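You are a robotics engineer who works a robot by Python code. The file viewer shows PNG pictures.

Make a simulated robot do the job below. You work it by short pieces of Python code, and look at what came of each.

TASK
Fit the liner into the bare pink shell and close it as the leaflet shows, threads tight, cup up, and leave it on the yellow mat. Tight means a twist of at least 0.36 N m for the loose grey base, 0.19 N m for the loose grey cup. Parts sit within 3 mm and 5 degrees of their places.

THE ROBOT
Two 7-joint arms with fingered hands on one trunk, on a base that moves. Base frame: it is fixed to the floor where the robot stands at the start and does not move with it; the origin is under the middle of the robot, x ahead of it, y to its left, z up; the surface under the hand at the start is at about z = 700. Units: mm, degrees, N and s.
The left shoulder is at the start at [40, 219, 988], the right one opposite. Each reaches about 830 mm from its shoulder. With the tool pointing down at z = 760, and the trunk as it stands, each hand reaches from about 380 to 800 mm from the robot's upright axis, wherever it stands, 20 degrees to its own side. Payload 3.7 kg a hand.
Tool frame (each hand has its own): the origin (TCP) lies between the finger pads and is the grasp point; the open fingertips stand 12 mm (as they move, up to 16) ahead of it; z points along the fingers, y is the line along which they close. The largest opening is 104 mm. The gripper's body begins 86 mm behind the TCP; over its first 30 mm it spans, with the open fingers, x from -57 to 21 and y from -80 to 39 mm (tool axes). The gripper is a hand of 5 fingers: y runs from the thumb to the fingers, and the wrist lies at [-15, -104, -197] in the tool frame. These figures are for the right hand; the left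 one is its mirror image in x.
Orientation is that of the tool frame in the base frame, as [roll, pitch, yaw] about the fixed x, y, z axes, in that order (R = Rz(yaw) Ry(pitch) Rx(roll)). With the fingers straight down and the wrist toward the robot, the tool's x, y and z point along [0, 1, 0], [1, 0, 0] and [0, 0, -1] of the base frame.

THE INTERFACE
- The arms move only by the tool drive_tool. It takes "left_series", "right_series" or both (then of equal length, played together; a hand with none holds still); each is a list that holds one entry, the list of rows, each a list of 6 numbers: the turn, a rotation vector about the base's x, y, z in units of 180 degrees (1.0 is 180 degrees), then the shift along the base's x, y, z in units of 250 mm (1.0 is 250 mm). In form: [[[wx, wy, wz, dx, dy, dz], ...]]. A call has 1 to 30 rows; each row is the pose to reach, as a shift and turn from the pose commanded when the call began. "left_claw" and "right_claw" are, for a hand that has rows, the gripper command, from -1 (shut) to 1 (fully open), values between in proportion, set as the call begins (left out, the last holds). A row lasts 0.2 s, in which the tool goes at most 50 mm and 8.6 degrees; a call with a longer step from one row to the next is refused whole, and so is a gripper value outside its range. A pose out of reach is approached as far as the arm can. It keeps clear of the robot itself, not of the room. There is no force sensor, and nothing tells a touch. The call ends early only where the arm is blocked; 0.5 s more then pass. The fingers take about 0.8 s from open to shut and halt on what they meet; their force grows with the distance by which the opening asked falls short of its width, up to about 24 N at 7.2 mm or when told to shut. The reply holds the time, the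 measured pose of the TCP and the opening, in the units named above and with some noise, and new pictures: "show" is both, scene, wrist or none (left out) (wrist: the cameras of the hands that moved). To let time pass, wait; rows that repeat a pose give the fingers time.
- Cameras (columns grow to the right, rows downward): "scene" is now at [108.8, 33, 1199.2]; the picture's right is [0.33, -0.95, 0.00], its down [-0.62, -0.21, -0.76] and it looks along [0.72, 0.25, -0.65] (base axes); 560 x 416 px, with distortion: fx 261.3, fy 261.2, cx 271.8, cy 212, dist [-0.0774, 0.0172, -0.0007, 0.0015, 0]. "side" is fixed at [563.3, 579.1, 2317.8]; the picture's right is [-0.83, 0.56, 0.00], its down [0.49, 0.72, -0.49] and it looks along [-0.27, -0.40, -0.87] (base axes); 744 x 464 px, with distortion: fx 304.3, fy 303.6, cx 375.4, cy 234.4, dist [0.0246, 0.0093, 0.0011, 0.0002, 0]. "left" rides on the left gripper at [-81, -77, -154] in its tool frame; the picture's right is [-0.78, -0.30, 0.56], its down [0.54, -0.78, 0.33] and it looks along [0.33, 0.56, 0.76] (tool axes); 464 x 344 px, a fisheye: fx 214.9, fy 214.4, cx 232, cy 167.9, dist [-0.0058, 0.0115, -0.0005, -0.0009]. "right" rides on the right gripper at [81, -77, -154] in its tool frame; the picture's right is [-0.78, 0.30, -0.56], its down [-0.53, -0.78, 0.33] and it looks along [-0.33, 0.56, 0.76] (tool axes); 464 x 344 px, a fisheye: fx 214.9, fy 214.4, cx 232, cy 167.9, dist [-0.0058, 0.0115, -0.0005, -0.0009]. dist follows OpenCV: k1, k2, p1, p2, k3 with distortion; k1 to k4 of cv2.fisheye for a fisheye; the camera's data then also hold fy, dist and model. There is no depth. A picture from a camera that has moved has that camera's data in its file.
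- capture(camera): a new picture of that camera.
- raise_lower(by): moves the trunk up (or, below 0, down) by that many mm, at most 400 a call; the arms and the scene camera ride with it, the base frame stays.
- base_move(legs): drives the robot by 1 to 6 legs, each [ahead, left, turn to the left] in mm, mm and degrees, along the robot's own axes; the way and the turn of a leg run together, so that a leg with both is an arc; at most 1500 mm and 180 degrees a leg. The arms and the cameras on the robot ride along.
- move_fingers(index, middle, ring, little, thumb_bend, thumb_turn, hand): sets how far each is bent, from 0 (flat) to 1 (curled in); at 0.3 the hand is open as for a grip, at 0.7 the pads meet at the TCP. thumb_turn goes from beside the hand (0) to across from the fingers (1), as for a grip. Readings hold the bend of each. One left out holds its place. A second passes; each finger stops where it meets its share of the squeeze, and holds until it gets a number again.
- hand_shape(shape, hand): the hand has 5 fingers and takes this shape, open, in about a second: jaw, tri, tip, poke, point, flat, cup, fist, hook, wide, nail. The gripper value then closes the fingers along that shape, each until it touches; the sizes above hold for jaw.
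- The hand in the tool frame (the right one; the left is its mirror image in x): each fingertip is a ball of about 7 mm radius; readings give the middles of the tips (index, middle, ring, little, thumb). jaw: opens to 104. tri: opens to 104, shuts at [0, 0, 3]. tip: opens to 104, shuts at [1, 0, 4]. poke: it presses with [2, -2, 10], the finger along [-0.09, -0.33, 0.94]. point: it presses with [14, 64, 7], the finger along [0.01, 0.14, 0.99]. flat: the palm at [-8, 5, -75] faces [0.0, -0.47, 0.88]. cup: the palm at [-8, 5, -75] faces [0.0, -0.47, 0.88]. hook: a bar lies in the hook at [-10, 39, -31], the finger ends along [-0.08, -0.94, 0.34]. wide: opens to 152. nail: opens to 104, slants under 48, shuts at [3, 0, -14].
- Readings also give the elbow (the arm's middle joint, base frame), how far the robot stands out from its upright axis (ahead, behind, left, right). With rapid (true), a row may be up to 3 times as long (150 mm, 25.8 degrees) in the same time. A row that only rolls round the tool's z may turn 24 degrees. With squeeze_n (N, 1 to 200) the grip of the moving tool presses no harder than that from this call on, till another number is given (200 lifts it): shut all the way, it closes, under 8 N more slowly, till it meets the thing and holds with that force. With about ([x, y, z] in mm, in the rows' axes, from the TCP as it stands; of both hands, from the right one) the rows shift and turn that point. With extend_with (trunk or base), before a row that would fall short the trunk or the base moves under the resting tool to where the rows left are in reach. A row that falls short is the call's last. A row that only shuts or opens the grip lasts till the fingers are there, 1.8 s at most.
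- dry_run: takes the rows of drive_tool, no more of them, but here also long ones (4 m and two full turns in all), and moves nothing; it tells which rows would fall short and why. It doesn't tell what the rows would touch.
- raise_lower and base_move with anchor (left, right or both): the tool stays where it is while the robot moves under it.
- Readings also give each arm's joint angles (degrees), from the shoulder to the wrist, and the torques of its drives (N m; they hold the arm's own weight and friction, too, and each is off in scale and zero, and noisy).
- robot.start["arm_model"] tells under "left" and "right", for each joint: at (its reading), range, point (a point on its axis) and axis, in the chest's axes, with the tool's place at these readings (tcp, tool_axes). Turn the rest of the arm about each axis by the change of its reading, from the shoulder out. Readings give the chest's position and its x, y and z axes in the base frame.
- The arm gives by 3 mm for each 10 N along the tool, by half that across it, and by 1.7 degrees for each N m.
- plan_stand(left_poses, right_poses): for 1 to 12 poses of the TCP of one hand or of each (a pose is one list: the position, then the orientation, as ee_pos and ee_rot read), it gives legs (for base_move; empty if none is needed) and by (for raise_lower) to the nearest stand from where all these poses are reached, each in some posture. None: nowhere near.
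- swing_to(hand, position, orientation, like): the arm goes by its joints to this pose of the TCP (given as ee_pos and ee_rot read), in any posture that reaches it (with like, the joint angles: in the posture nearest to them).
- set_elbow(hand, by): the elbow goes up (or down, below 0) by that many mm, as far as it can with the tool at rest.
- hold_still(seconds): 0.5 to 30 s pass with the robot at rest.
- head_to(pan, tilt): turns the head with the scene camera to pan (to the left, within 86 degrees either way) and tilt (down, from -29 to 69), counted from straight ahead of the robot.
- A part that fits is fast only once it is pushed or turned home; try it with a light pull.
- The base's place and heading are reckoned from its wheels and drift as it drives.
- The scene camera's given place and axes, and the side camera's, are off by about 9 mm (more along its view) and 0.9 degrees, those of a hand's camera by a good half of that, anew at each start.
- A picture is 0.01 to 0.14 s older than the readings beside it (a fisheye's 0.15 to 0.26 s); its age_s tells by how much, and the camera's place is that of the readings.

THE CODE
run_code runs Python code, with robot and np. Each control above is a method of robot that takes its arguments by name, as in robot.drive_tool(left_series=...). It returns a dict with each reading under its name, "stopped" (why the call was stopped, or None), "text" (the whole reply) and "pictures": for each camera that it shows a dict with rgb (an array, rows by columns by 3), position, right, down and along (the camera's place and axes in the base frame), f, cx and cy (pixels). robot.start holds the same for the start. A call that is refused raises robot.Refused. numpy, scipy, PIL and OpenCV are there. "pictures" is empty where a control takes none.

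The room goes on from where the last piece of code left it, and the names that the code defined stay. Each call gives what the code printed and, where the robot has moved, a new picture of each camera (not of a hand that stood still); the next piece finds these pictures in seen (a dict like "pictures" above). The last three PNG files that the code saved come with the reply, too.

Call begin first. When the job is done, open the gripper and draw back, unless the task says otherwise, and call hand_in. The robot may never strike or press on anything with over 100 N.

Request:
begin()

```text
The code runs in /workdir/runs/start0.
time: 0.0
left_ee_pos: [266.0, 365.1, 1039.2]
left_ee_rot: [179.9, 0.1, 89.9]
left_width: 103.8
left_shape: jaw
left_bend: [0.3, 0.3, 0.3, 0.3, 0.3, 0.97]
left_fingertips: [[-6.0, 58.2, 2.4], [10.3, 58.9, 3.2], [28.3, 59.8, 0.0], [43.3, 57.3, -19.3], [-0.1, -58.7, 1.3]]
left_joint angles: [52.2, 116.5, -4.3, 124.5, 117.9, -85.4, 28.7]
left_joint torques: [0.57, 6.38, 4.5, -4.11, -0.39, 0.71, 0.04]
left_elbow: [-58.1, 503.9, 1091.4]
right_ee_pos: [419.9, 64.2, 1023.5]
right_ee_rot: [-179.9, 0.2, 90.0]
right_width: 103.6
right_shape: jaw
right_bend: [0.3, 0.3, 0.3, 0.3, 0.3, 0.97]
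right_fingertips: [[5.7, 57.6, 2.9], [-11.3, 59.2, 4.3], [-27.1, 59.1, -1.0], [-42.4, 57.1, -19.2], [0.1, -59.2, 1.9]]
right_joint angles: [121.5, 7.2, -80.2, 93.2, -94.9, 99.4, -94.8]
right_joint torques: [12.74, 2.5, 4.87, -2.66, -0.86, -0.23, -0.06]
right_elbow: [309.2, -240.1, 1157.0]
trunk travel left (down, up): [-225.0, 246.0]
robot x, y, heading: [-1.4, -2.6, -0.2]
stands out: [497.0, 429.0, 584.0, 294.0]
chest position: [-0.5, 1.3, 987.0]
chest axes: [[1.0, 0.0, 0.0001], [0.0, 1.0, -0.002], [-0.0001, 0.002, 1.0]]
head pan, tilt: [19.0, 40.8]
at 0 s; pictures: scene, right, left, side
```

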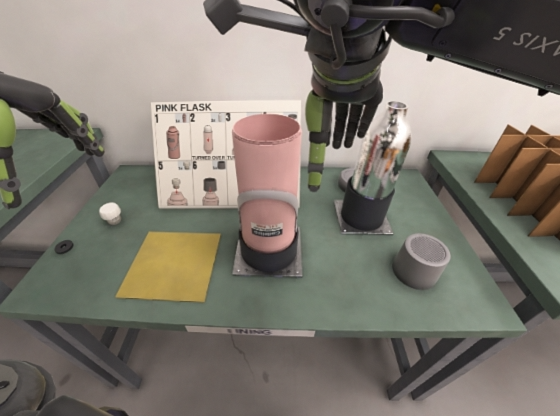

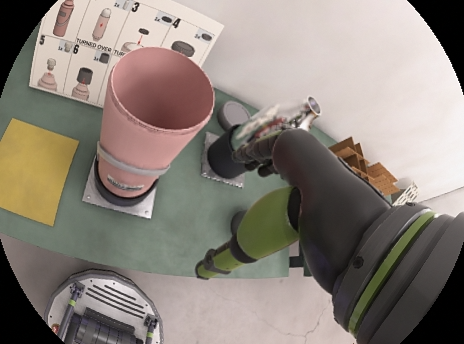

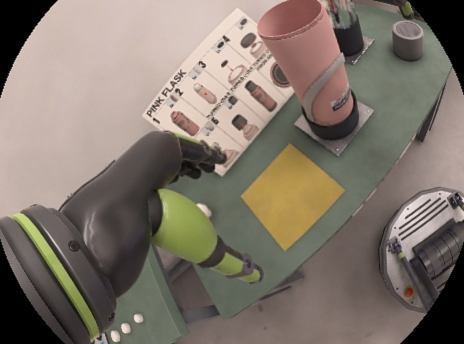

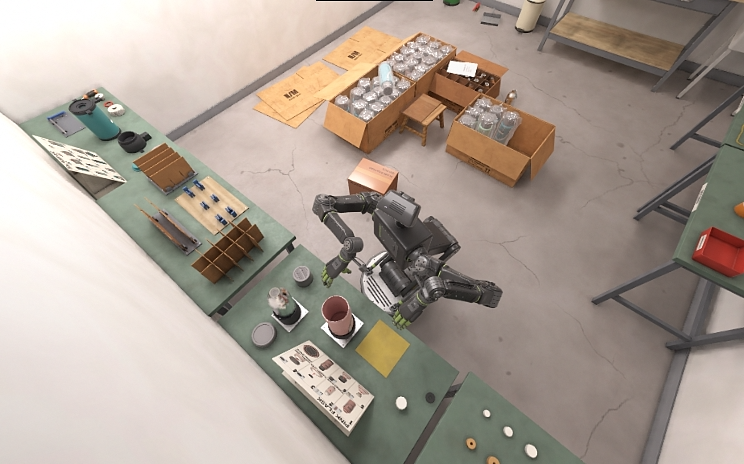

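```python
from PIL import Image
import cv2, json
print(robot.start.keys())
print(json.dumps(robot.start['arm_model'],default=str))
P=robot.start['pictures']
for k,v in P.items(): print(k,{a:b for a,b in v.items() if a!='rgb'})
def crop(pic,box,s,name):
    im=Image.fromarray(np.asarray(pic['rgb']).astype(np.uint8)).crop(box)
    im=im.resize((int(im.width*s),int(im.height*s)),Image.BICUBIC); im.save(name)
crop(P['scene'],(140,90,320,220),6,'a.png')
crop(P['right'],(20,0,240,130),5,'b.png')
crop(P['left'],(130,0,330,180),5,'c.png')
```

```text
dict_keys(['stopped', 'text', 'time', 'left_ee_pos', 'left_ee_rot', 'left_width', 'left_shape', 'left_bend', 'left_fingertips', 'left_joint angles', 'left_joint torques', 'left_elbow', 'right_ee_pos', 'right_ee_rot', 'right_width', 'right_shape', 'right_bend', 'right_fingertips', 'right_joint angles', 'right_joint torques', 'right_elbow', 'trunk travel left (down, up)', 'robot x, y, heading', 'stands out', 'chest position', 'chest axes', 'head pan, tilt', 'pictures', 'arm_model'])
{"left": {"at": [52.25, 116.47, -4.28, 124.5, 117.86, -85.39, 28.73], "range": [[-66.0, 170.0], [-23.0, 147.0], [-147.0, 147.0], [2.0, 144.0], [-164.0, 164.0], [-115.0, 115.0], [-172.0, 172.0]], "point": [[40.1, 148.7, 0.9], [40.1, 217.2, 1.0], [6.6, 302.3, 27.2], [-58.4, 501.6, 103.1], [13.3, 471.7, 159.2], [161.9, 376.0, 250.9], [195.0, 376.1, 207.0]], "axis": [[0.0, -1.0, -0.002], [0.6124, -0.0016, 0.7906], [0.3524, -0.8946, -0.2747], [0.66, 0.4457, -0.6048], [-0.7464, 0.4806, -0.4604], [-0.384, -0.876, -0.2919], [-0.6018, -0.0024, 0.7987]], "slides": [false, false, false, false, false, false, false], "tcp": [266.3, 361.6, 53.6], "tool_axes": [[0.0001, 1.0, 0.0031], [1.0, -0.0001, -0.0001], [-0.0001, 0.0031, -1.0]]}, "right": {"at": [121.55, 7.23, -80.16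, 93.24, -94.95, 99.36, -94.82], "range": [[-66.0, 170.0], [-23.0, 147.0], [-147.0, 147.0], [2.0, 144.0], [-164.0, 164.0], [-115.0, 115.0], [-172.0, 172.0]], "point": [[40.1, -152.6, 0.3], [40.1, -221.1, 0.1], [120.6, -233.2, 49.5], [308.7, -241.8, 168.9], [322.6, -151.2, 196.6], [316.3, 44.5, 233.0], [349.4, 44.6, 189.1]], "axis": [[0.0, -1.0, -0.002], [0.5231, 0.0017, -0.8523], [0.8455, -0.1269, 0.5187], [-0.5337, -0.1711, 0.8282], [-0.0315, 0.9827, 0.1828], [-0.7959, 0.086, -0.5993], [0.6017, 0.0023, -0.7987]], "slides": [false, false, false, false, false, false, false], "tcp": [420.8, 60.0, 35.8], "tool_axes": [[0.0001, 1.0, 0.003], [1.0, -0.0001, -0.0002], [-0.0002, 0.003, -1.0]]}}
scene {'position': array([ 108.8,   33. , 1199.2]), 'right': array([ 0.3259, -0.9454,  0.0019]), 'down': array([-0.6177, -0.2145, -0.7566]), 'along': array([ 0.7157,  0.2454, -0.6539]), 'f': 261.3, 'cx': 271.8, 'cy': 212.0, 'fy': 261.2, 'dist': array([-0.0774,  0.0172, -0.0007,  0.0015,  0.    ]), 'model': 'radial', 'age_s': 0.088}
right {'position': array([ 342.3,  147.4, 1177.3]), 'right': array([ 0.2961, -0.7746,  0.5588]), 'down': array([-0.7766, -0.5358, -0.3313]), 'along': array([ 0.5561, -0.3359, -0.7603]), 'f': 214.9, 'cx': 232.0, 'cy': 167.9, 'fy': 214.4, 'dist': array([-0.0058,  0.0115, -0.0005, -0.0009]), 'model': 'fisheye', 'age_s': 0.254}
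left {'position': array([ 190.3,  284.6, 1194.4]), 'right': array([-0.2945, -0.7772, -0.5562]), 'down': array([-0.7774,  0.5333, -0.3336]), 'along': array([ 0.5558,  0.3341, -0.7612]), 'f': 214.9, 'cx': 232.0, 'cy': 167.9, 'fy': 214.4, 'dist': array([-0.0058,  0.0115, -0.0005, -0.0009]), 'model': 'fisheye', 'age_s': 0.247}
side {'position': array([ 563.3,  579.1, 2317.8]), 'right': array([-0.8284,  0.5602,  0.    ]), 'down': array([ 0.4888,  0.7228, -0.4885]), 'along': array([-0.2736, -0.4047, -0.8726]), 'f': 304.3, 'cx': 375.4, 'cy': 234.4, 'fy': 303.6, 'dist': array([0.0246, 0.0093, 0.0011, 0.0002, 0.    ]), 'model': 'radial', 'age_s': 0.097}
at 0 s; pictures: a.png, b.png, c.png
```

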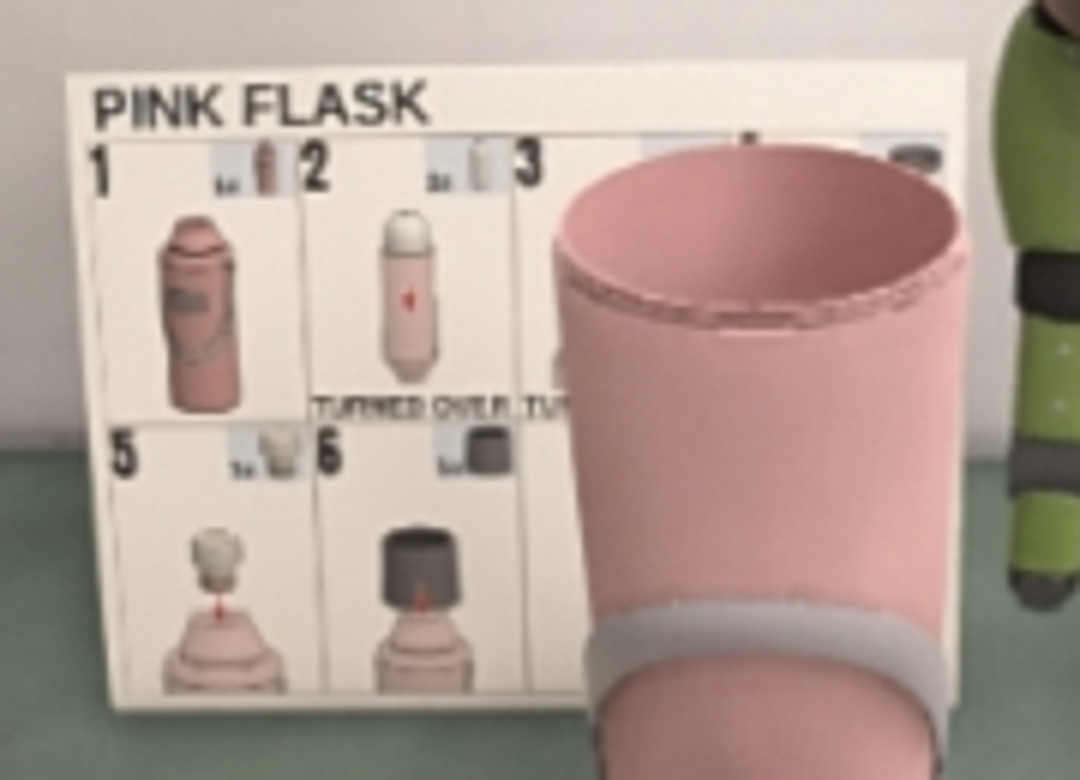

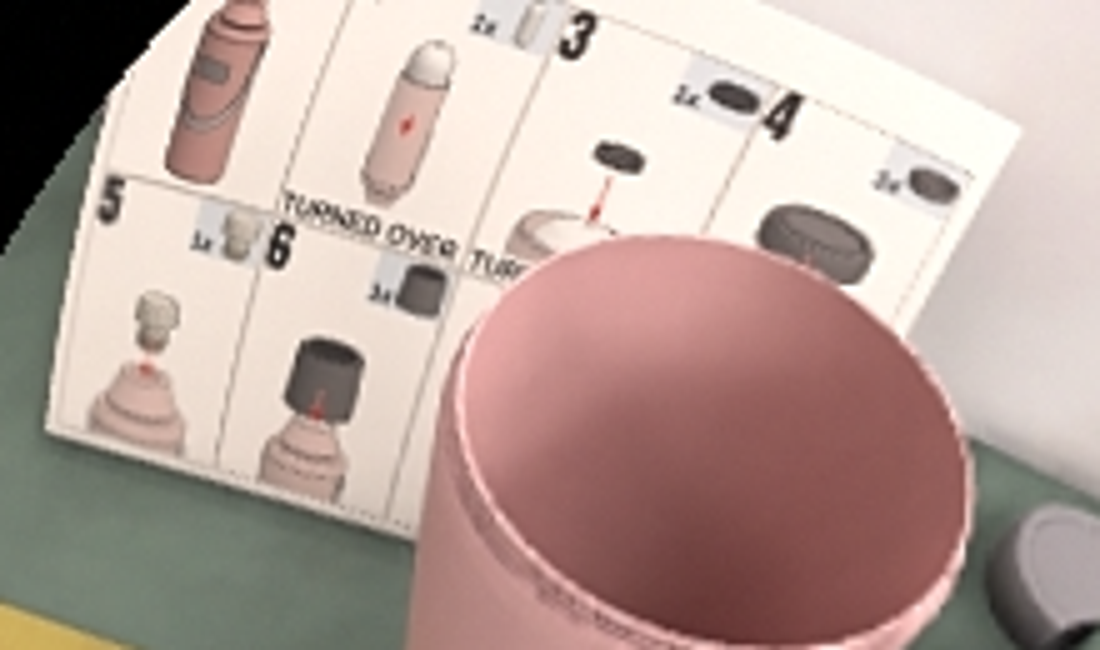

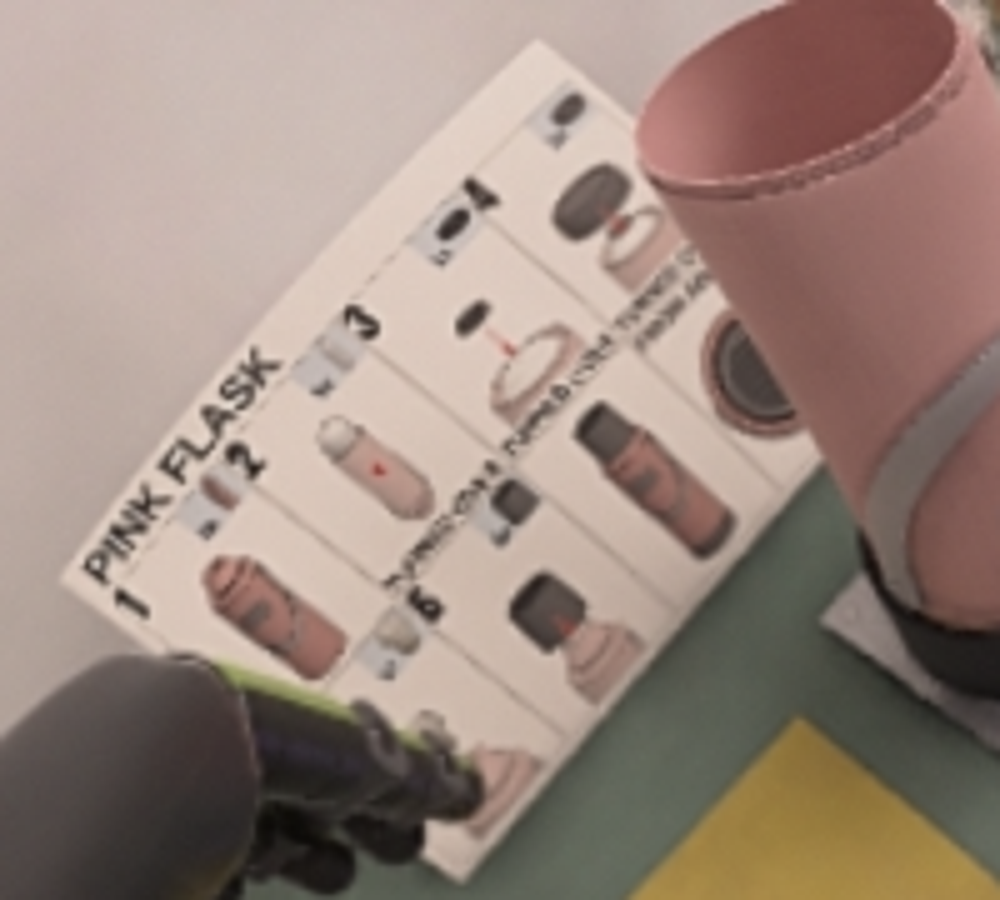

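```python
from scipy.spatial.transform import Rotation as Rot
from scipy.optimize import least_squares
from PIL import ImageDraw
np.set_printoptions(precision=2,suppress=True,linewidth=160)
def Kmat(p): return np.array([[p['f'],0,p['cx']],[0,p.get('fy',p['f']),p['cy']],[0,0,1.]])
def Rc(p): return np.array([p['right'],p['down'],p['along']],float)
def proj(p,X):
    X=np.atleast_2d(np.array(X,float)); c=(X-p['position'])@Rc(p).T
    d=np.array(p['dist'],float)
    if p['model']=='fisheye':
        r=np.hypot(c[:,0],c[:,1])+1e-12; th=np.arctan2(r,c[:,2])
        td=th*(1+d[0]*th**2+d[1]*th**4+d[2]*th**6+d[3]*th**8)
        x=c[:,0]/r*td; y=c[:,1]/r*td
    else:
        a=c[:,0]/c[:,2]; b=c[:,1]/c[:,2]; r2=a*a+b*b
        k=1+d[0]*r2+d[1]*r2**2+d[4]*r2**3
        x=a*k+2*d[2]*a*b+d[3]*(r2+2*a*a); y=b*k+d[2]*(r2+2*b*b)+2*d[3]*a*b
    return np.stack([x*p['f']+p['cx'],y*p['fy']+p['cy']],1)
def ray(p,uv):
    uv=np.array(uv,float).reshape(1,1,2); d=np.array(p['dist'],float)
    if p['model']=='fisheye':
        x=(uv[0,0,0]-p['cx'])/p['f']; y=(uv[0,0,1]-p['cy'])/p['fy']; td=np.hypot(x,y)+1e-12; th=td
        for _ in range(20): th=td/(1+d[0]*th**2+d[1]*th**4+d[2]*th**6+d[3]*th**8)
        v=np.array([x/td*np.sin(th),y/td*np.sin(th),np.cos(th)])
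    else:
        n=cv2.undistortPointsIter(uv,Kmat(p),d,None,None,(3,50,1e-9))[0,0]; v=np.array([n[0],n[1],1.])
    v=Rc(p).T@v; return v/np.linalg.norm(v)
def onz(p,uv,z):
    v=ray(p,uv); return p['position']+v*(z-p['position'][2])/v[2]
def tri(*obs):
    A=np.zeros((3,3)); b=np.zeros(3)
    for p,uv in obs:
        v=ray(p,uv); M=np.eye(3)-np.outer(v,v); A+=M; b+=M@p['position']
    X=np.linalg.solve(A,b)
    return X,[np.round(proj(p,X)[0]-uv,1) for p,uv in obs]
def crop(pic,box,s,name,pts=None,grid=10,gamma=1.0):
    a=np.asarray(pic['rgb']).astype(np.float32)
    if gamma!=1: a=255*(a/255)**gamma
    im=Image.fromarray(a.clip(0,255).astype(np.uint8)).crop(box)
    im=im.resize((int(im.width*s),int(im.height*s)),Image.BICUBIC)
    d=ImageDraw.Draw(im)
    if grid:
        for u in range(-(-box[0]//grid)*grid,box[2],grid):
            x=(u-box[0]+.5)*s; d.line([x,0,x,6],fill=(255,255,0)); d.text((x+2,6),str(u),fill=(0,0,255))
        for v in range(-(-box[1]//grid)*grid,box[3],grid):
            y=(v-box[1]+.5)*s; d.line([0,y,6,y],fill=(255,255,0)); d.text((8,y-5),str(v),fill=(0,0,255))
    if pts is not None:
        for u,v in proj(pic,pts):
            x=(u-box[0]+.5)*s; y=(v-box[1]+.5)*s; d.ellipse([x-1.2,y-1.2,x+1.2,y+1.2],fill=(0,255,255))
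    if name: im.save(name)
    return im
def circ(c,r,n=60,axis=(0,0,1)):
    a=np.array(axis,float); a/=np.linalg.norm(a); u=np.cross(a,[1,0,0] if abs(a[0])<.9 else [0,1,0]); u/=np.linalg.norm(u); v=np.cross(a,u)
    t=np.linspace(0,2*np.pi,n,endpoint=False); return np.array(c)+r*(np.outer(np.cos(t),u)+np.outer(np.sin(t),v))
P0=P
S=P['scene']
for n,uv in dict(mat1=(149,232),mat2=(220,233),mat3=(205,302),mat4=(117,297),ring=(64,247),stop=(112,221),cup=(419,276),sh1=(233,275),sh2=(302,276),tl=(0,313),tr=(526,332),bl=(119,165),br=(420,169),leaf1=(159,208),lin1=(337,232),lin2=(393,234)).items(): print(n,onz(S,uv,700))
crop(S,(310,90,470,300),5,'a.png'); crop(S,(30,180,230,320),5,'b.png'); crop(S,(210,100,330,290),5,'c.png')
```

```text
mat1 [466.2 509.7 700. ]
mat2 [528.11 323.53 700.  ]
mat3 [334.03 258.93 700.  ]
mat4 [276.67 446.68 700.  ]
ring [341.32 692.35 700.  ]
stop [465.81 643.6  700.  ]
cup [ 551.75 -177.25  700.  ]
sh1 [416.7  232.43 700.  ]
sh2 [466.08  82.17 700.  ]
tl [152.76 660.99 700.  ]
tr [ 473.6  -379.37  700.  ]
bl [722.88 862.24 700.  ]
br [1067.46 -221.01  700.  ]
leaf1 [560.76 548.11 700.  ]
lin1 [634.76  27.39 700.  ]
lin2 [ 676.38 -118.66  700.  ]
at 0 s; pictures: a.png, b.png, c.png
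```

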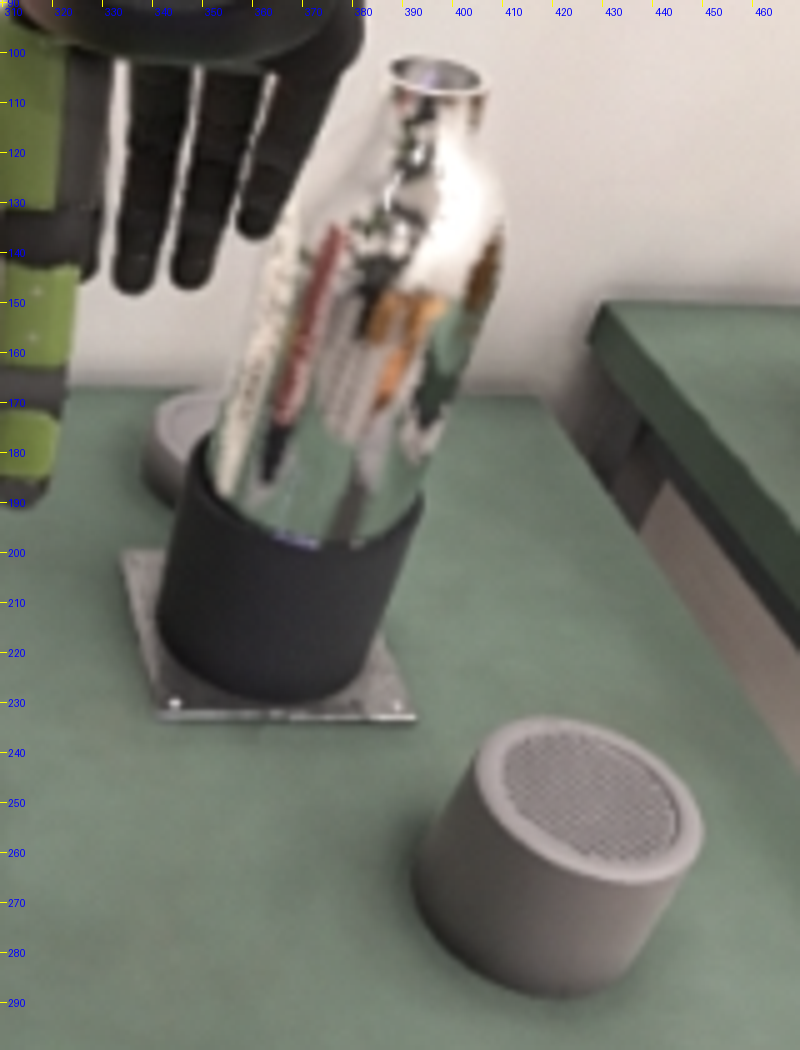

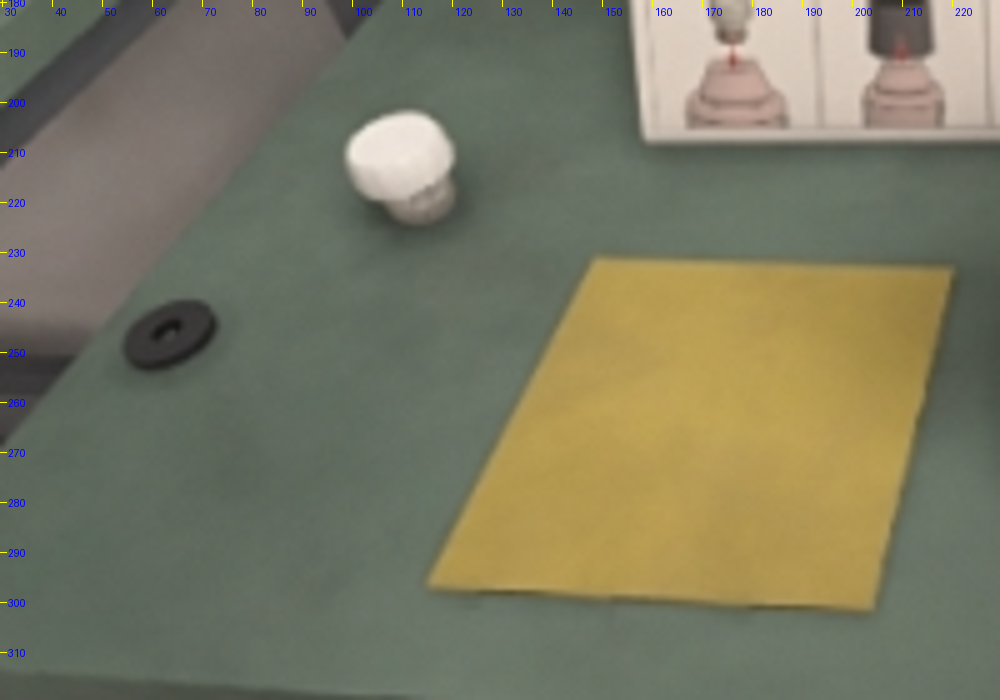

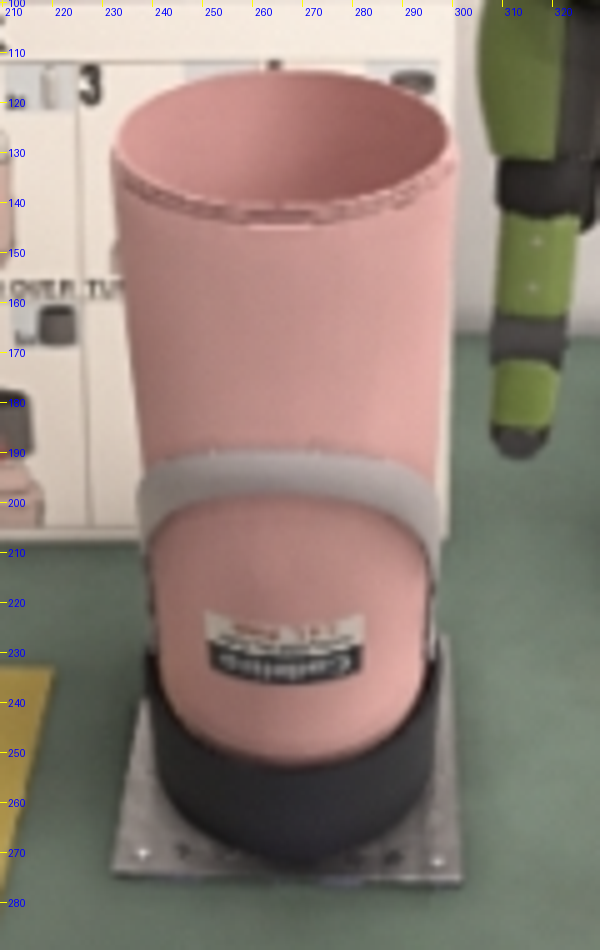

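```python
import time
def fitcirc(obs,x0,fixz=None,fixr=None):
    def un(x):
        x=list(x); c=x[:2]; i=2
        if fixz is None: z=x[i]; i+=1
        else: z=fixz
        r=x[i] if fixr is None else fixr
        return np.array(c+[z]),r
    def f(x):
        c,r=un(x); out=[]
        for p,uvs in obs:
            for uv in uvs:
                X=onz(p,uv,c[2]); d=X-c; Q=c+d/np.linalg.norm(d)*r
                t=np.array([-d[1],d[0],0]); t/=np.linalg.norm(t)
                q=proj(p,[Q,Q+t]); tt=q[1]-q[0]; tt/=np.linalg.norm(tt); e=np.array(uv)-q[0]
                out.append(e[0]*tt[1]-e[1]*tt[0])
        return np.array(out)
    x=list(x0[:2])+([x0[2]] if fixz is None else [])+([x0[3]] if fixr is None else [])
    s=least_squares(f,x); c,r=un(s.x); return c,r,np.round(s.fun,1)
print(fitcirc([(P0['scene'],[(233,128),(299.5,127),(266,113.5),(266,140.5),(245,137.5),(288,137)]),(P0['right'],[(111,80),(150,47),(214,98),(180,129),(130,117),(190,59)]),(P0['left'],[(257.5,27),(280,37),(320,5),(310,23),(270,10)])],[480,160,1000,55]))
print('liner mouth',tri((P0['scene'],(397,104.5)),(P0['right'],(314,106))))
print('cup top',tri((P0['scene'],(427,249.5)),(P0['left'],(409,30))))
print('mat',tri((P0['scene'],(220,233)),(P0['left'],(289.5,143.5)),(P0['right'],(79,141))))
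print('mat',tri((P0['scene'],(204.5,301.5)),(P0['left'],(345,190)),(P0['right'],(51,225))))
crop(P0['side'],(230,250,450,450),5,'a.png'); crop(P0['right'],(180,70,350,240),6,'b.png')
```

```text
(array([ 492.29,  178.06, 1026.57]), np.float64(53.514102146963076), array([ 1.5, -2.6, -2.3,  1.9,  2.6,  1. ,  0.4,  1.9, -0.4,  0.3, -2.4,  0.8, -1.5, -2.9,  2.4, -0.2,  1. ]))
liner mouth (array([ 673.81,  -29.51, 1029.17]), [array([-1.5,  2.2]), array([ 2.4, -0.8])])
cup top (array([ 529.07, -152.23,  800.95]), [array([-1.4,  2.6]), array([-0.7, -2.1])])
mat (array([504.6 , 312.11, 717.48]), [array([-1.2,  2.4]), array([ 0.2, -2.4]), array([-0.7, -1.3])])
mat (array([321.9 , 257.08, 713.76]), [array([-2.8,  2.3]), array([-0.2, -2.6]), array([ 0.6, -0.2])])
at 0 s; pictures: a.png, b.png
```

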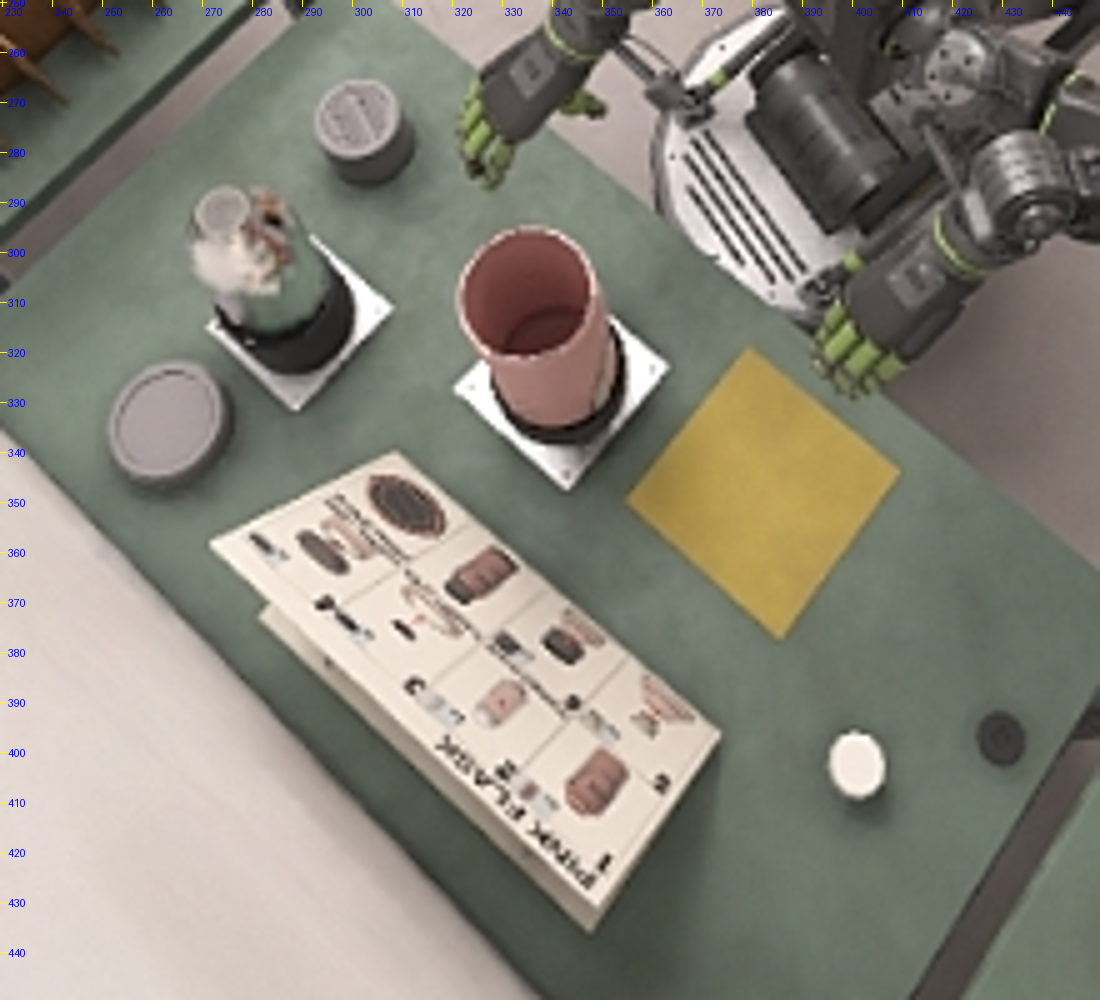

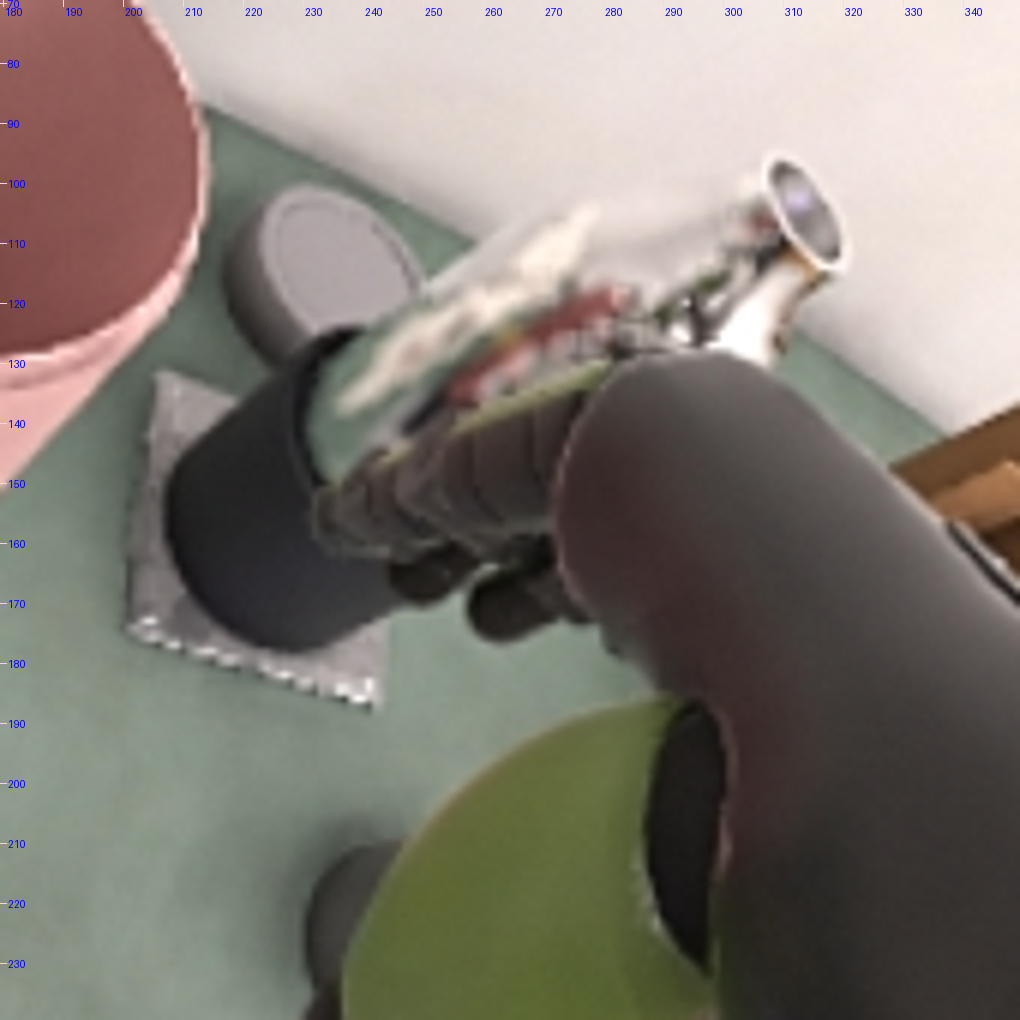

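```python
def rpy2R(r): return Rot.from_euler('xyz',r,degrees=True).as_matrix()
def R2rpy(R): return Rot.from_matrix(R).as_euler('xyz',degrees=True)
def rv(v,deg): v=np.array(v,float); return Rot.from_rotvec(v/np.linalg.norm(v)*np.radians(deg)).as_matrix()
def Rz(d): return rv([0,0,1],d)
def nrm(v): v=np.array(v,float); return v/np.linalg.norm(v)
def ang(A,B): return np.degrees(Rot.from_matrix(A@B.T).magnitude())
last=dict(robot.start)
def upd(r):
    global last
    last.update({k:v for k,v in r.items() if k!='pictures'}); 
    if r.get('stopped'): print('STOPPED:',r['stopped'])
    return r
def meas(h): return np.array(last[h+'_ee_pos'],float),rpy2R(last[h+'_ee_rot'])
cmd={h:meas(h) for h in('left','right')}
def sync(*hs):
    for h in hs or('left','right'): cmd[h]=meas(h)
def interp(a,b,mm=30,deg=6,n=None):
    w=Rot.from_matrix(b[1]@a[1].T).as_rotvec()
    if n is None: n=max(1,int(np.ceil(max(np.linalg.norm(b[0]-a[0])/mm,np.degrees(np.linalg.norm(w))/deg)-1e-6)))
    return [(a[0]+(b[0]-a[0])*t,Rot.from_rotvec(w*t).as_matrix()@a[1]) for t in np.arange(1,n+1)/n]
def rows_of(h,poses):
    p0,R0=cmd[h]; return [[float(x) for x in list(Rot.from_matrix(R@R0.T).as_rotvec()/np.pi)+list((p-p0)/250)] for p,R in poses]
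def play(paths,claw=None,**kw):
    n=max(len(v) for v in paths.values()); paths={h:list(v)+[v[-1]]*(n-len(v)) for h,v in paths.items()}
    for i in range(0,n,30):
        a={h+'_series':[rows_of(h,v[i:i+30])] for h,v in paths.items()}
        if claw and i==0: a.update({h+'_claw':float(c) for h,c in claw.items()})
        r=upd(robot.drive_tool(**a,**kw))
        if r.get('stopped'):
            print(r['text'][:400]); sync(*paths.keys()); return False
        for h,v in paths.items(): cmd[h]=v[i:i+30][-1]
    return True
def move(h,p=None,R=None,mm=30,deg=6,claw=None,**kw):
    p=cmd[h][0] if p is None else np.array(p,float); R=cmd[h][1] if R is None else R
    return play({h:interp(cmd[h],(p,R),mm,deg)},None if claw is None else {h:claw},**kw)
def dry(h,poses):
    r=robot.dry_run(**{h+'_series':[rows_of(h,poses)]}); return r['text']
def st(h):
    p,R=meas(h); print(h,'pos',p,'err',p-cmd[h][0],'rerr',np.degrees(Rot.from_matrix(R@cmd[h][1].T).as_rotvec()),'w',last[h+'_width'],'q',last[h+'_joint angles'],'tq',last[h+'_joint torques'])
AM=robot.start['arm_model']
def chest(): return np.array(last['chest position'],float),np.array(last['chest axes'],float).T
def fk(h,q,ch=None):
    m=AM[h]; R=np.eye(3); t=np.zeros(3); pts=[];axs=[]
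    for i in range(7):
        a=np.array(m['axis'][i]); p=np.array(m['point'][i]); pts.append(R@p+t); axs.append(R@a)
        Ri=rv(a,q[i]-m['at'][i]); t=R@(p-Ri@p)+t; R=R@Ri
    c,C=ch or chest()
    return C@(R@np.array(m['tcp'])+t)+c, C@R@np.array(m['tool_axes']).T, np.array(pts)@C.T+c, np.array(axs)@C.T
def ik(h,p,R,q0,ch=None,reg=0.02,marg=3):
    rg=np.array(AM[h]['range']); lo=rg[:,0]+marg; hi=rg[:,1]-marg; q=np.clip(np.array(q0,float),lo,hi)
    for it in range(80):
        a,A,pts,axs=fk(h,q,ch); e=np.r_[p-a,200*Rot.from_matrix(R@A.T).as_rotvec()]
        if np.linalg.norm(e)<.3: break
        J=np.r_[np.cross(axs,a-pts).T,200*axs.T]*np.pi/180
        for k in range(3):
            dq=J.T@np.linalg.solve(J@J.T+0.05*np.eye(6),e)
            b=((q<=lo)&(dq<0))|((q>=hi)&(dq>0))
            if not b.any(): break
            J[:,b]=0
        dq*=min(1,15/(np.abs(dq).max()+1e-9)); q=np.clip(q+dq,lo,hi)
    return q,np.linalg.norm(e),pts
def iks(h,p,R,ch=None,n=25,seed=0):
    rg=np.array(AM[h]['range']); g=np.random.default_rng(seed); out=[]
    for i in range(n):
        q,e,pts=ik(h,np.array(p,float),R,g.uniform(rg[:,0],rg[:,1]),ch)
        if e<1: out.append((np.minimum(q-rg[:,0],rg[:,1]-q).min(),q,pts[3]))
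    out.sort(key=lambda x:-x[0]); return out
CAM={'left':(np.array([-81,-77,-154.]),),'right':(np.array([81,-77,-154.]),)}
for h in CAM:
    p,R=meas(h); print(h,R.T@(P0[h]['position']-p),(Rc(P0[h])@R)); print(fk(h,last[h+'_joint angles'])[0])
print(tri((P0['scene'],(152,102)),(P0['left'],(142,116)),(P0['side'],(347,431))))
print(tri((P0['scene'],(300.5,100)),(P0['left'],(237.5,8)),(P0['right'],(224.5,25.5)),(P0['side'],(272,358))))
print(tri((P0['scene'],(158.5,208)),(P0['left'],(222.5,176.5)),(P0['right'],(29,86)),(P0['side'],(373.5,396))))
print(tri((P0['scene'],(63.5,246)),(P0['side'],(429.5,397))))
print(tri((P0['right'],(234,113)),(P0['side'],(263,333))))
```

```text
left [ -80.9   -75.29 -155.19] [[-0.78 -0.29  0.56]
 [ 0.53 -0.78  0.33]
 [ 0.34  0.55  0.76]]
[ 265.68  363.01 1039.62]
right [  82.66  -77.87 -153.95] [[-0.78  0.3  -0.56]
 [-0.53 -0.78  0.33]
 [-0.33  0.56  0.76]]
[ 420.29   61.29 1022.11]
(array([692.67, 587.6 , 964.43]), [array([0.1, 1.7]), array([-0.7, -2. ]), array([0.8, 0.3])])
(array([818.97, 195.56, 964.87]), [array([-0.2,  3.1]), array([-1.4, -0.7]), array([ 0.9, -1.3]), array([ 0. , -0.5])])
(array([546.13, 539.63, 704.14]), [array([-0.6,  2.5]), array([-0.4, -1.1]), array([ 0.6, -2.3]), array([ 0.2, -0.5])])
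(array([337.52, 687.53, 708.22]), [array([-1.1,  0.4]), array([-0.6,  0.1])])
(array([851.34,   5.86, 733.77]), [array([1.9, 0.7]), array([0.7, 1.1])])
at 0 s; pictures: none, as the robot has not moved
```

```python
VIEWS=[]
def cap(c,tag='',n=1):
    ims=[]
    for i in range(n):
        r=upd(robot.capture(camera=c)); p=dict(r['pictures'][c]); ims.append(p)
    p=dict(ims[-1]); p['rgb']=np.mean([np.asarray(q['rgb'],float) for q in ims],0)
    for k in('position','right','down','along'): p[k]=np.mean([q[k] for q in ims],0)
    for k in('right','down','along'): p[k]=nrm(p[k])
    p['cam']=c; p['tag']=tag; p['state']=dict(last); p['cmd']=dict(cmd); VIEWS.append(p); return p
RD=rpy2R([180,0,90])
for c in('left','right','scene','side'): cap(c,'start',3)
move('left',[380,420,1000],RD); robot.hold_still(seconds=0.5); st('left'); a=cap('left','l1',3)
move('left',[500,420,910],RD); robot.hold_still(seconds=0.5); st('left'); b=cap('left','l2',3)
print(robot.capture(camera='left')['text'])
crop(a,(0,0,464,344),2.5,'a.png',grid=20); crop(b,(60,0,420,260),3.5,'b.png',grid=20)
```

```text
left pos [ 381.4  420.3 1001.7] err [1.4 0.3 1.7] rerr [-0.1 -0.1 -0.1] w 103.5 q [23.2, 110.3, 3.9, 110.1, 105.4, -73.7, 21.1] tq [4.18, 11.17, 6.3, -2.54, -0.2, 0.83, 0.08]
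left pos [500.9 417.5 914.7] err [ 0.9 -2.5  4.7] rerr [-0.1  0.  -0.1] w 103.5 q [-18.7, 119.4, 18.3, 97.6, 104.8, -48.7, 20.8] tq [9.16, 9.87, 6.38, -2.85, -0.31, 0.85, 0.09]
taken
at 5 s; pictures: scene, left, side, a.png, b.png
```

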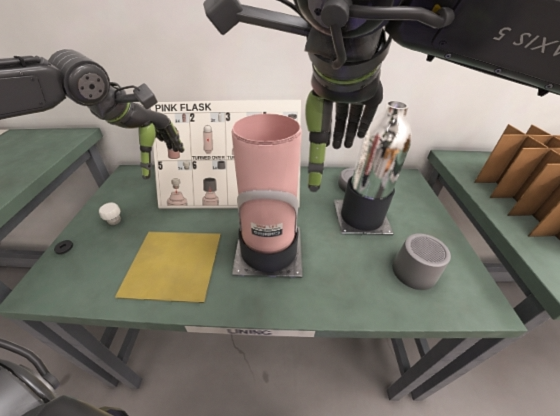

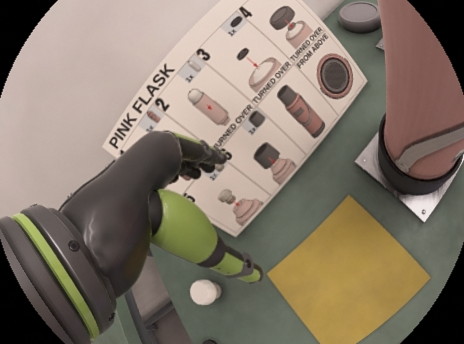

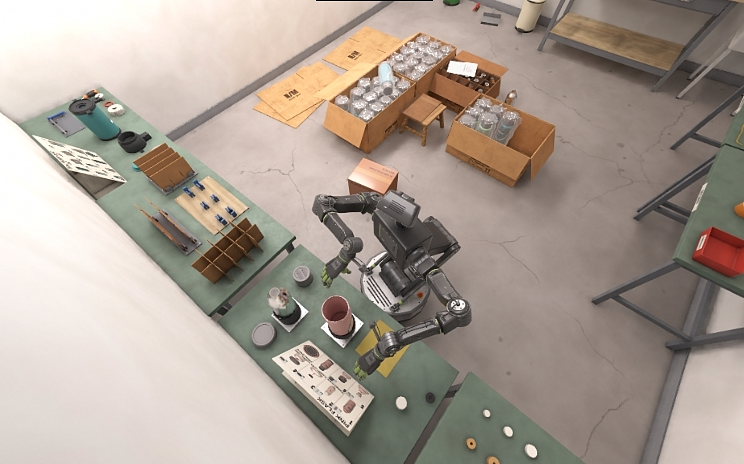

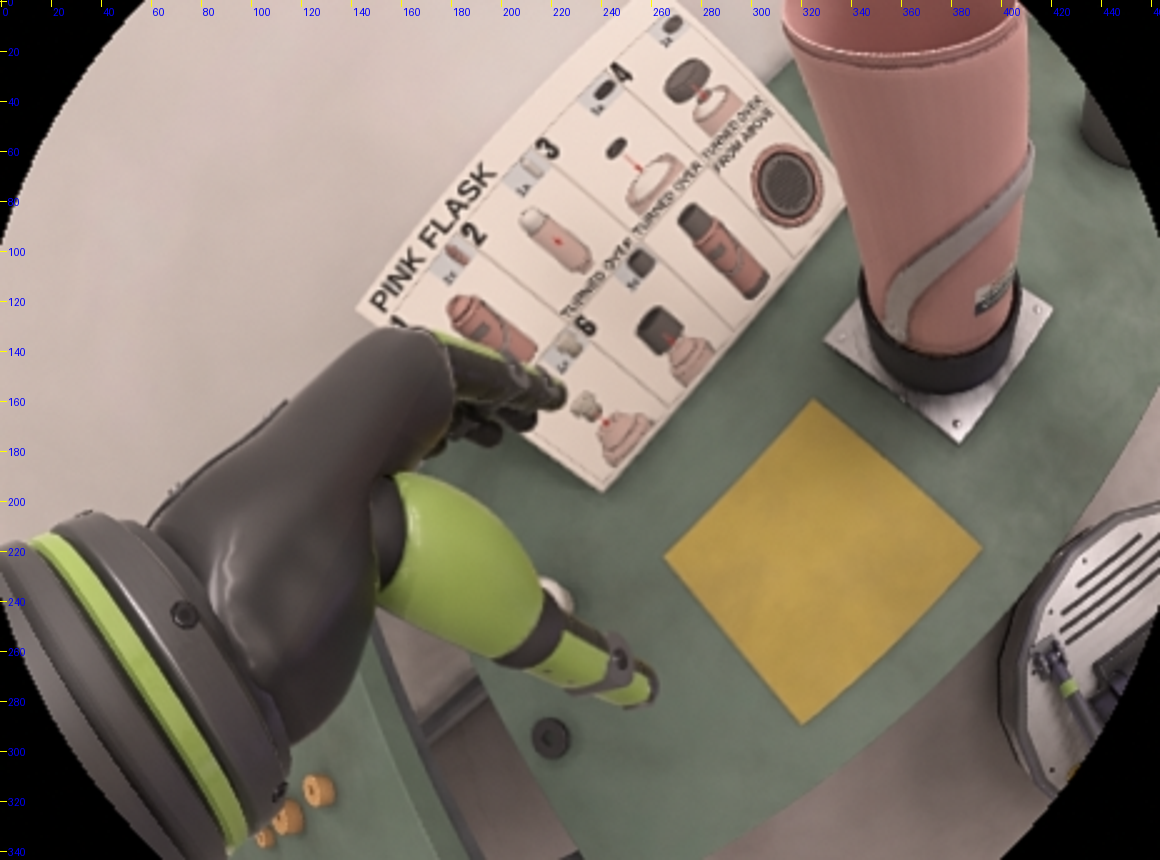

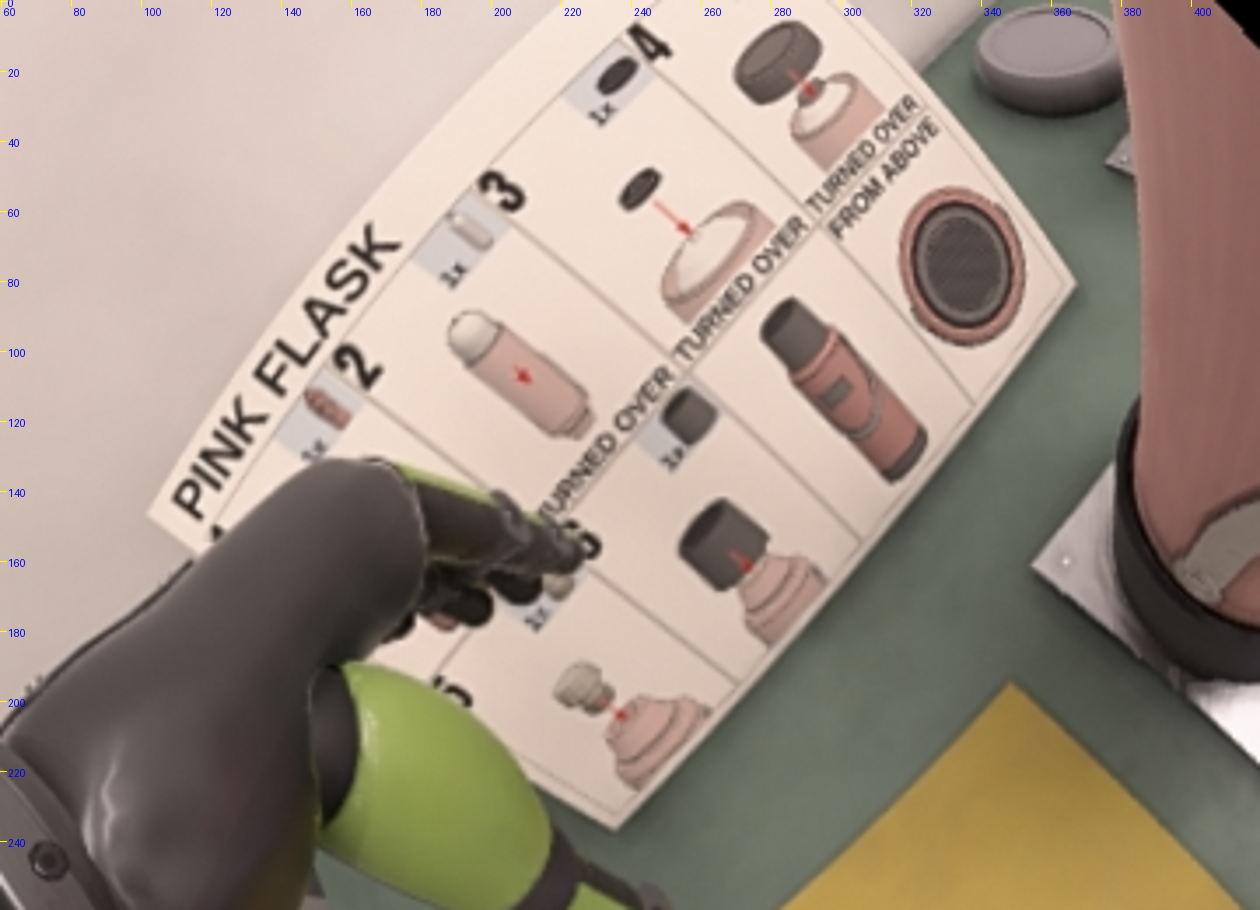

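```python
def rect(p,O,U,V,w,h,s):
    u,v=np.meshgrid((np.arange(int(w*s))+.5)/s,(np.arange(int(h*s))+.5)/s)
    X=np.array(O)+u.reshape(-1,1)*np.array(U)+v.reshape(-1,1)*np.array(V); q=proj(p,X).astype(np.float32)
    return cv2.remap(np.asarray(p['rgb'],np.float32),q[:,0].reshape(u.shape),q[:,1].reshape(u.shape),cv2.INTER_LANCZOS4).clip(0,255).astype(np.uint8)
TL=np.array([692.67,587.6,964.4]);TR=np.array([819,195.6,964.9]);BL=np.array([546.1,539.6,704.1])
U=nrm(TR-TL);V=nrm(BL-TL)
b=cap('left','l2',6)
Image.fromarray(rect(b,TL+100*U+20*V,U,V,330,290,4)).save('a.png')
L=[]
for i in range(8):
    upd(robot.hold_still(seconds=0.5)); L.append(last['left_ee_pos']+last['left_ee_rot']+last['right_ee_pos']+last['robot x, y, heading']+last['chest position'])
print(np.array(L)); print(fk('left',last['left_joint angles'])[0]); print(robot.capture(camera='left').keys())
```

```text
[[ 501.2  417.4  914.5  179.9    0.1   89.9  422.1   64.  1022.1   -1.4   -2.6   -0.2    0.2    1.9  987.1]
 [ 501.2  417.4  914.4  179.9    0.1   89.9  422.1   64.  1022.2   -1.4   -2.6   -0.2    0.2    1.9  987.1]
 [ 501.2  417.4  914.5  179.9    0.1   89.9  422.1   64.  1022.2   -1.4   -2.6   -0.2    0.2    1.9  987.1]
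 [ 501.2  417.4  914.4  179.9    0.1   89.9  422.    64.  1022.2   -1.4   -2.6   -0.2    0.2    1.9  987.1]
 [ 501.2  417.4  914.4  179.9    0.1   89.9  422.1   64.  1022.2   -1.4   -2.6   -0.2    0.2    1.9  987.1]
 [ 501.2  417.4  914.4  179.9    0.1   89.9  422.1   64.  1022.2   -1.4   -2.6   -0.2    0.2    1.9  987.1]
 [ 501.2  417.4  914.5  179.9    0.1   89.9  422.1   64.  1022.2   -1.4   -2.6   -0.2    0.2    1.9  987.1]
 [ 501.2  417.4  914.5  179.9    0.1   89.9  422.1   64.  1022.2   -1.4   -2.6   -0.2    0.2    1.9  987.1]]
[500.55 415.9  915.09]
dict_keys(['stopped', 'text', 'taken', 'pictures'])
at 9 s; pictures: scene, side, a.png
```

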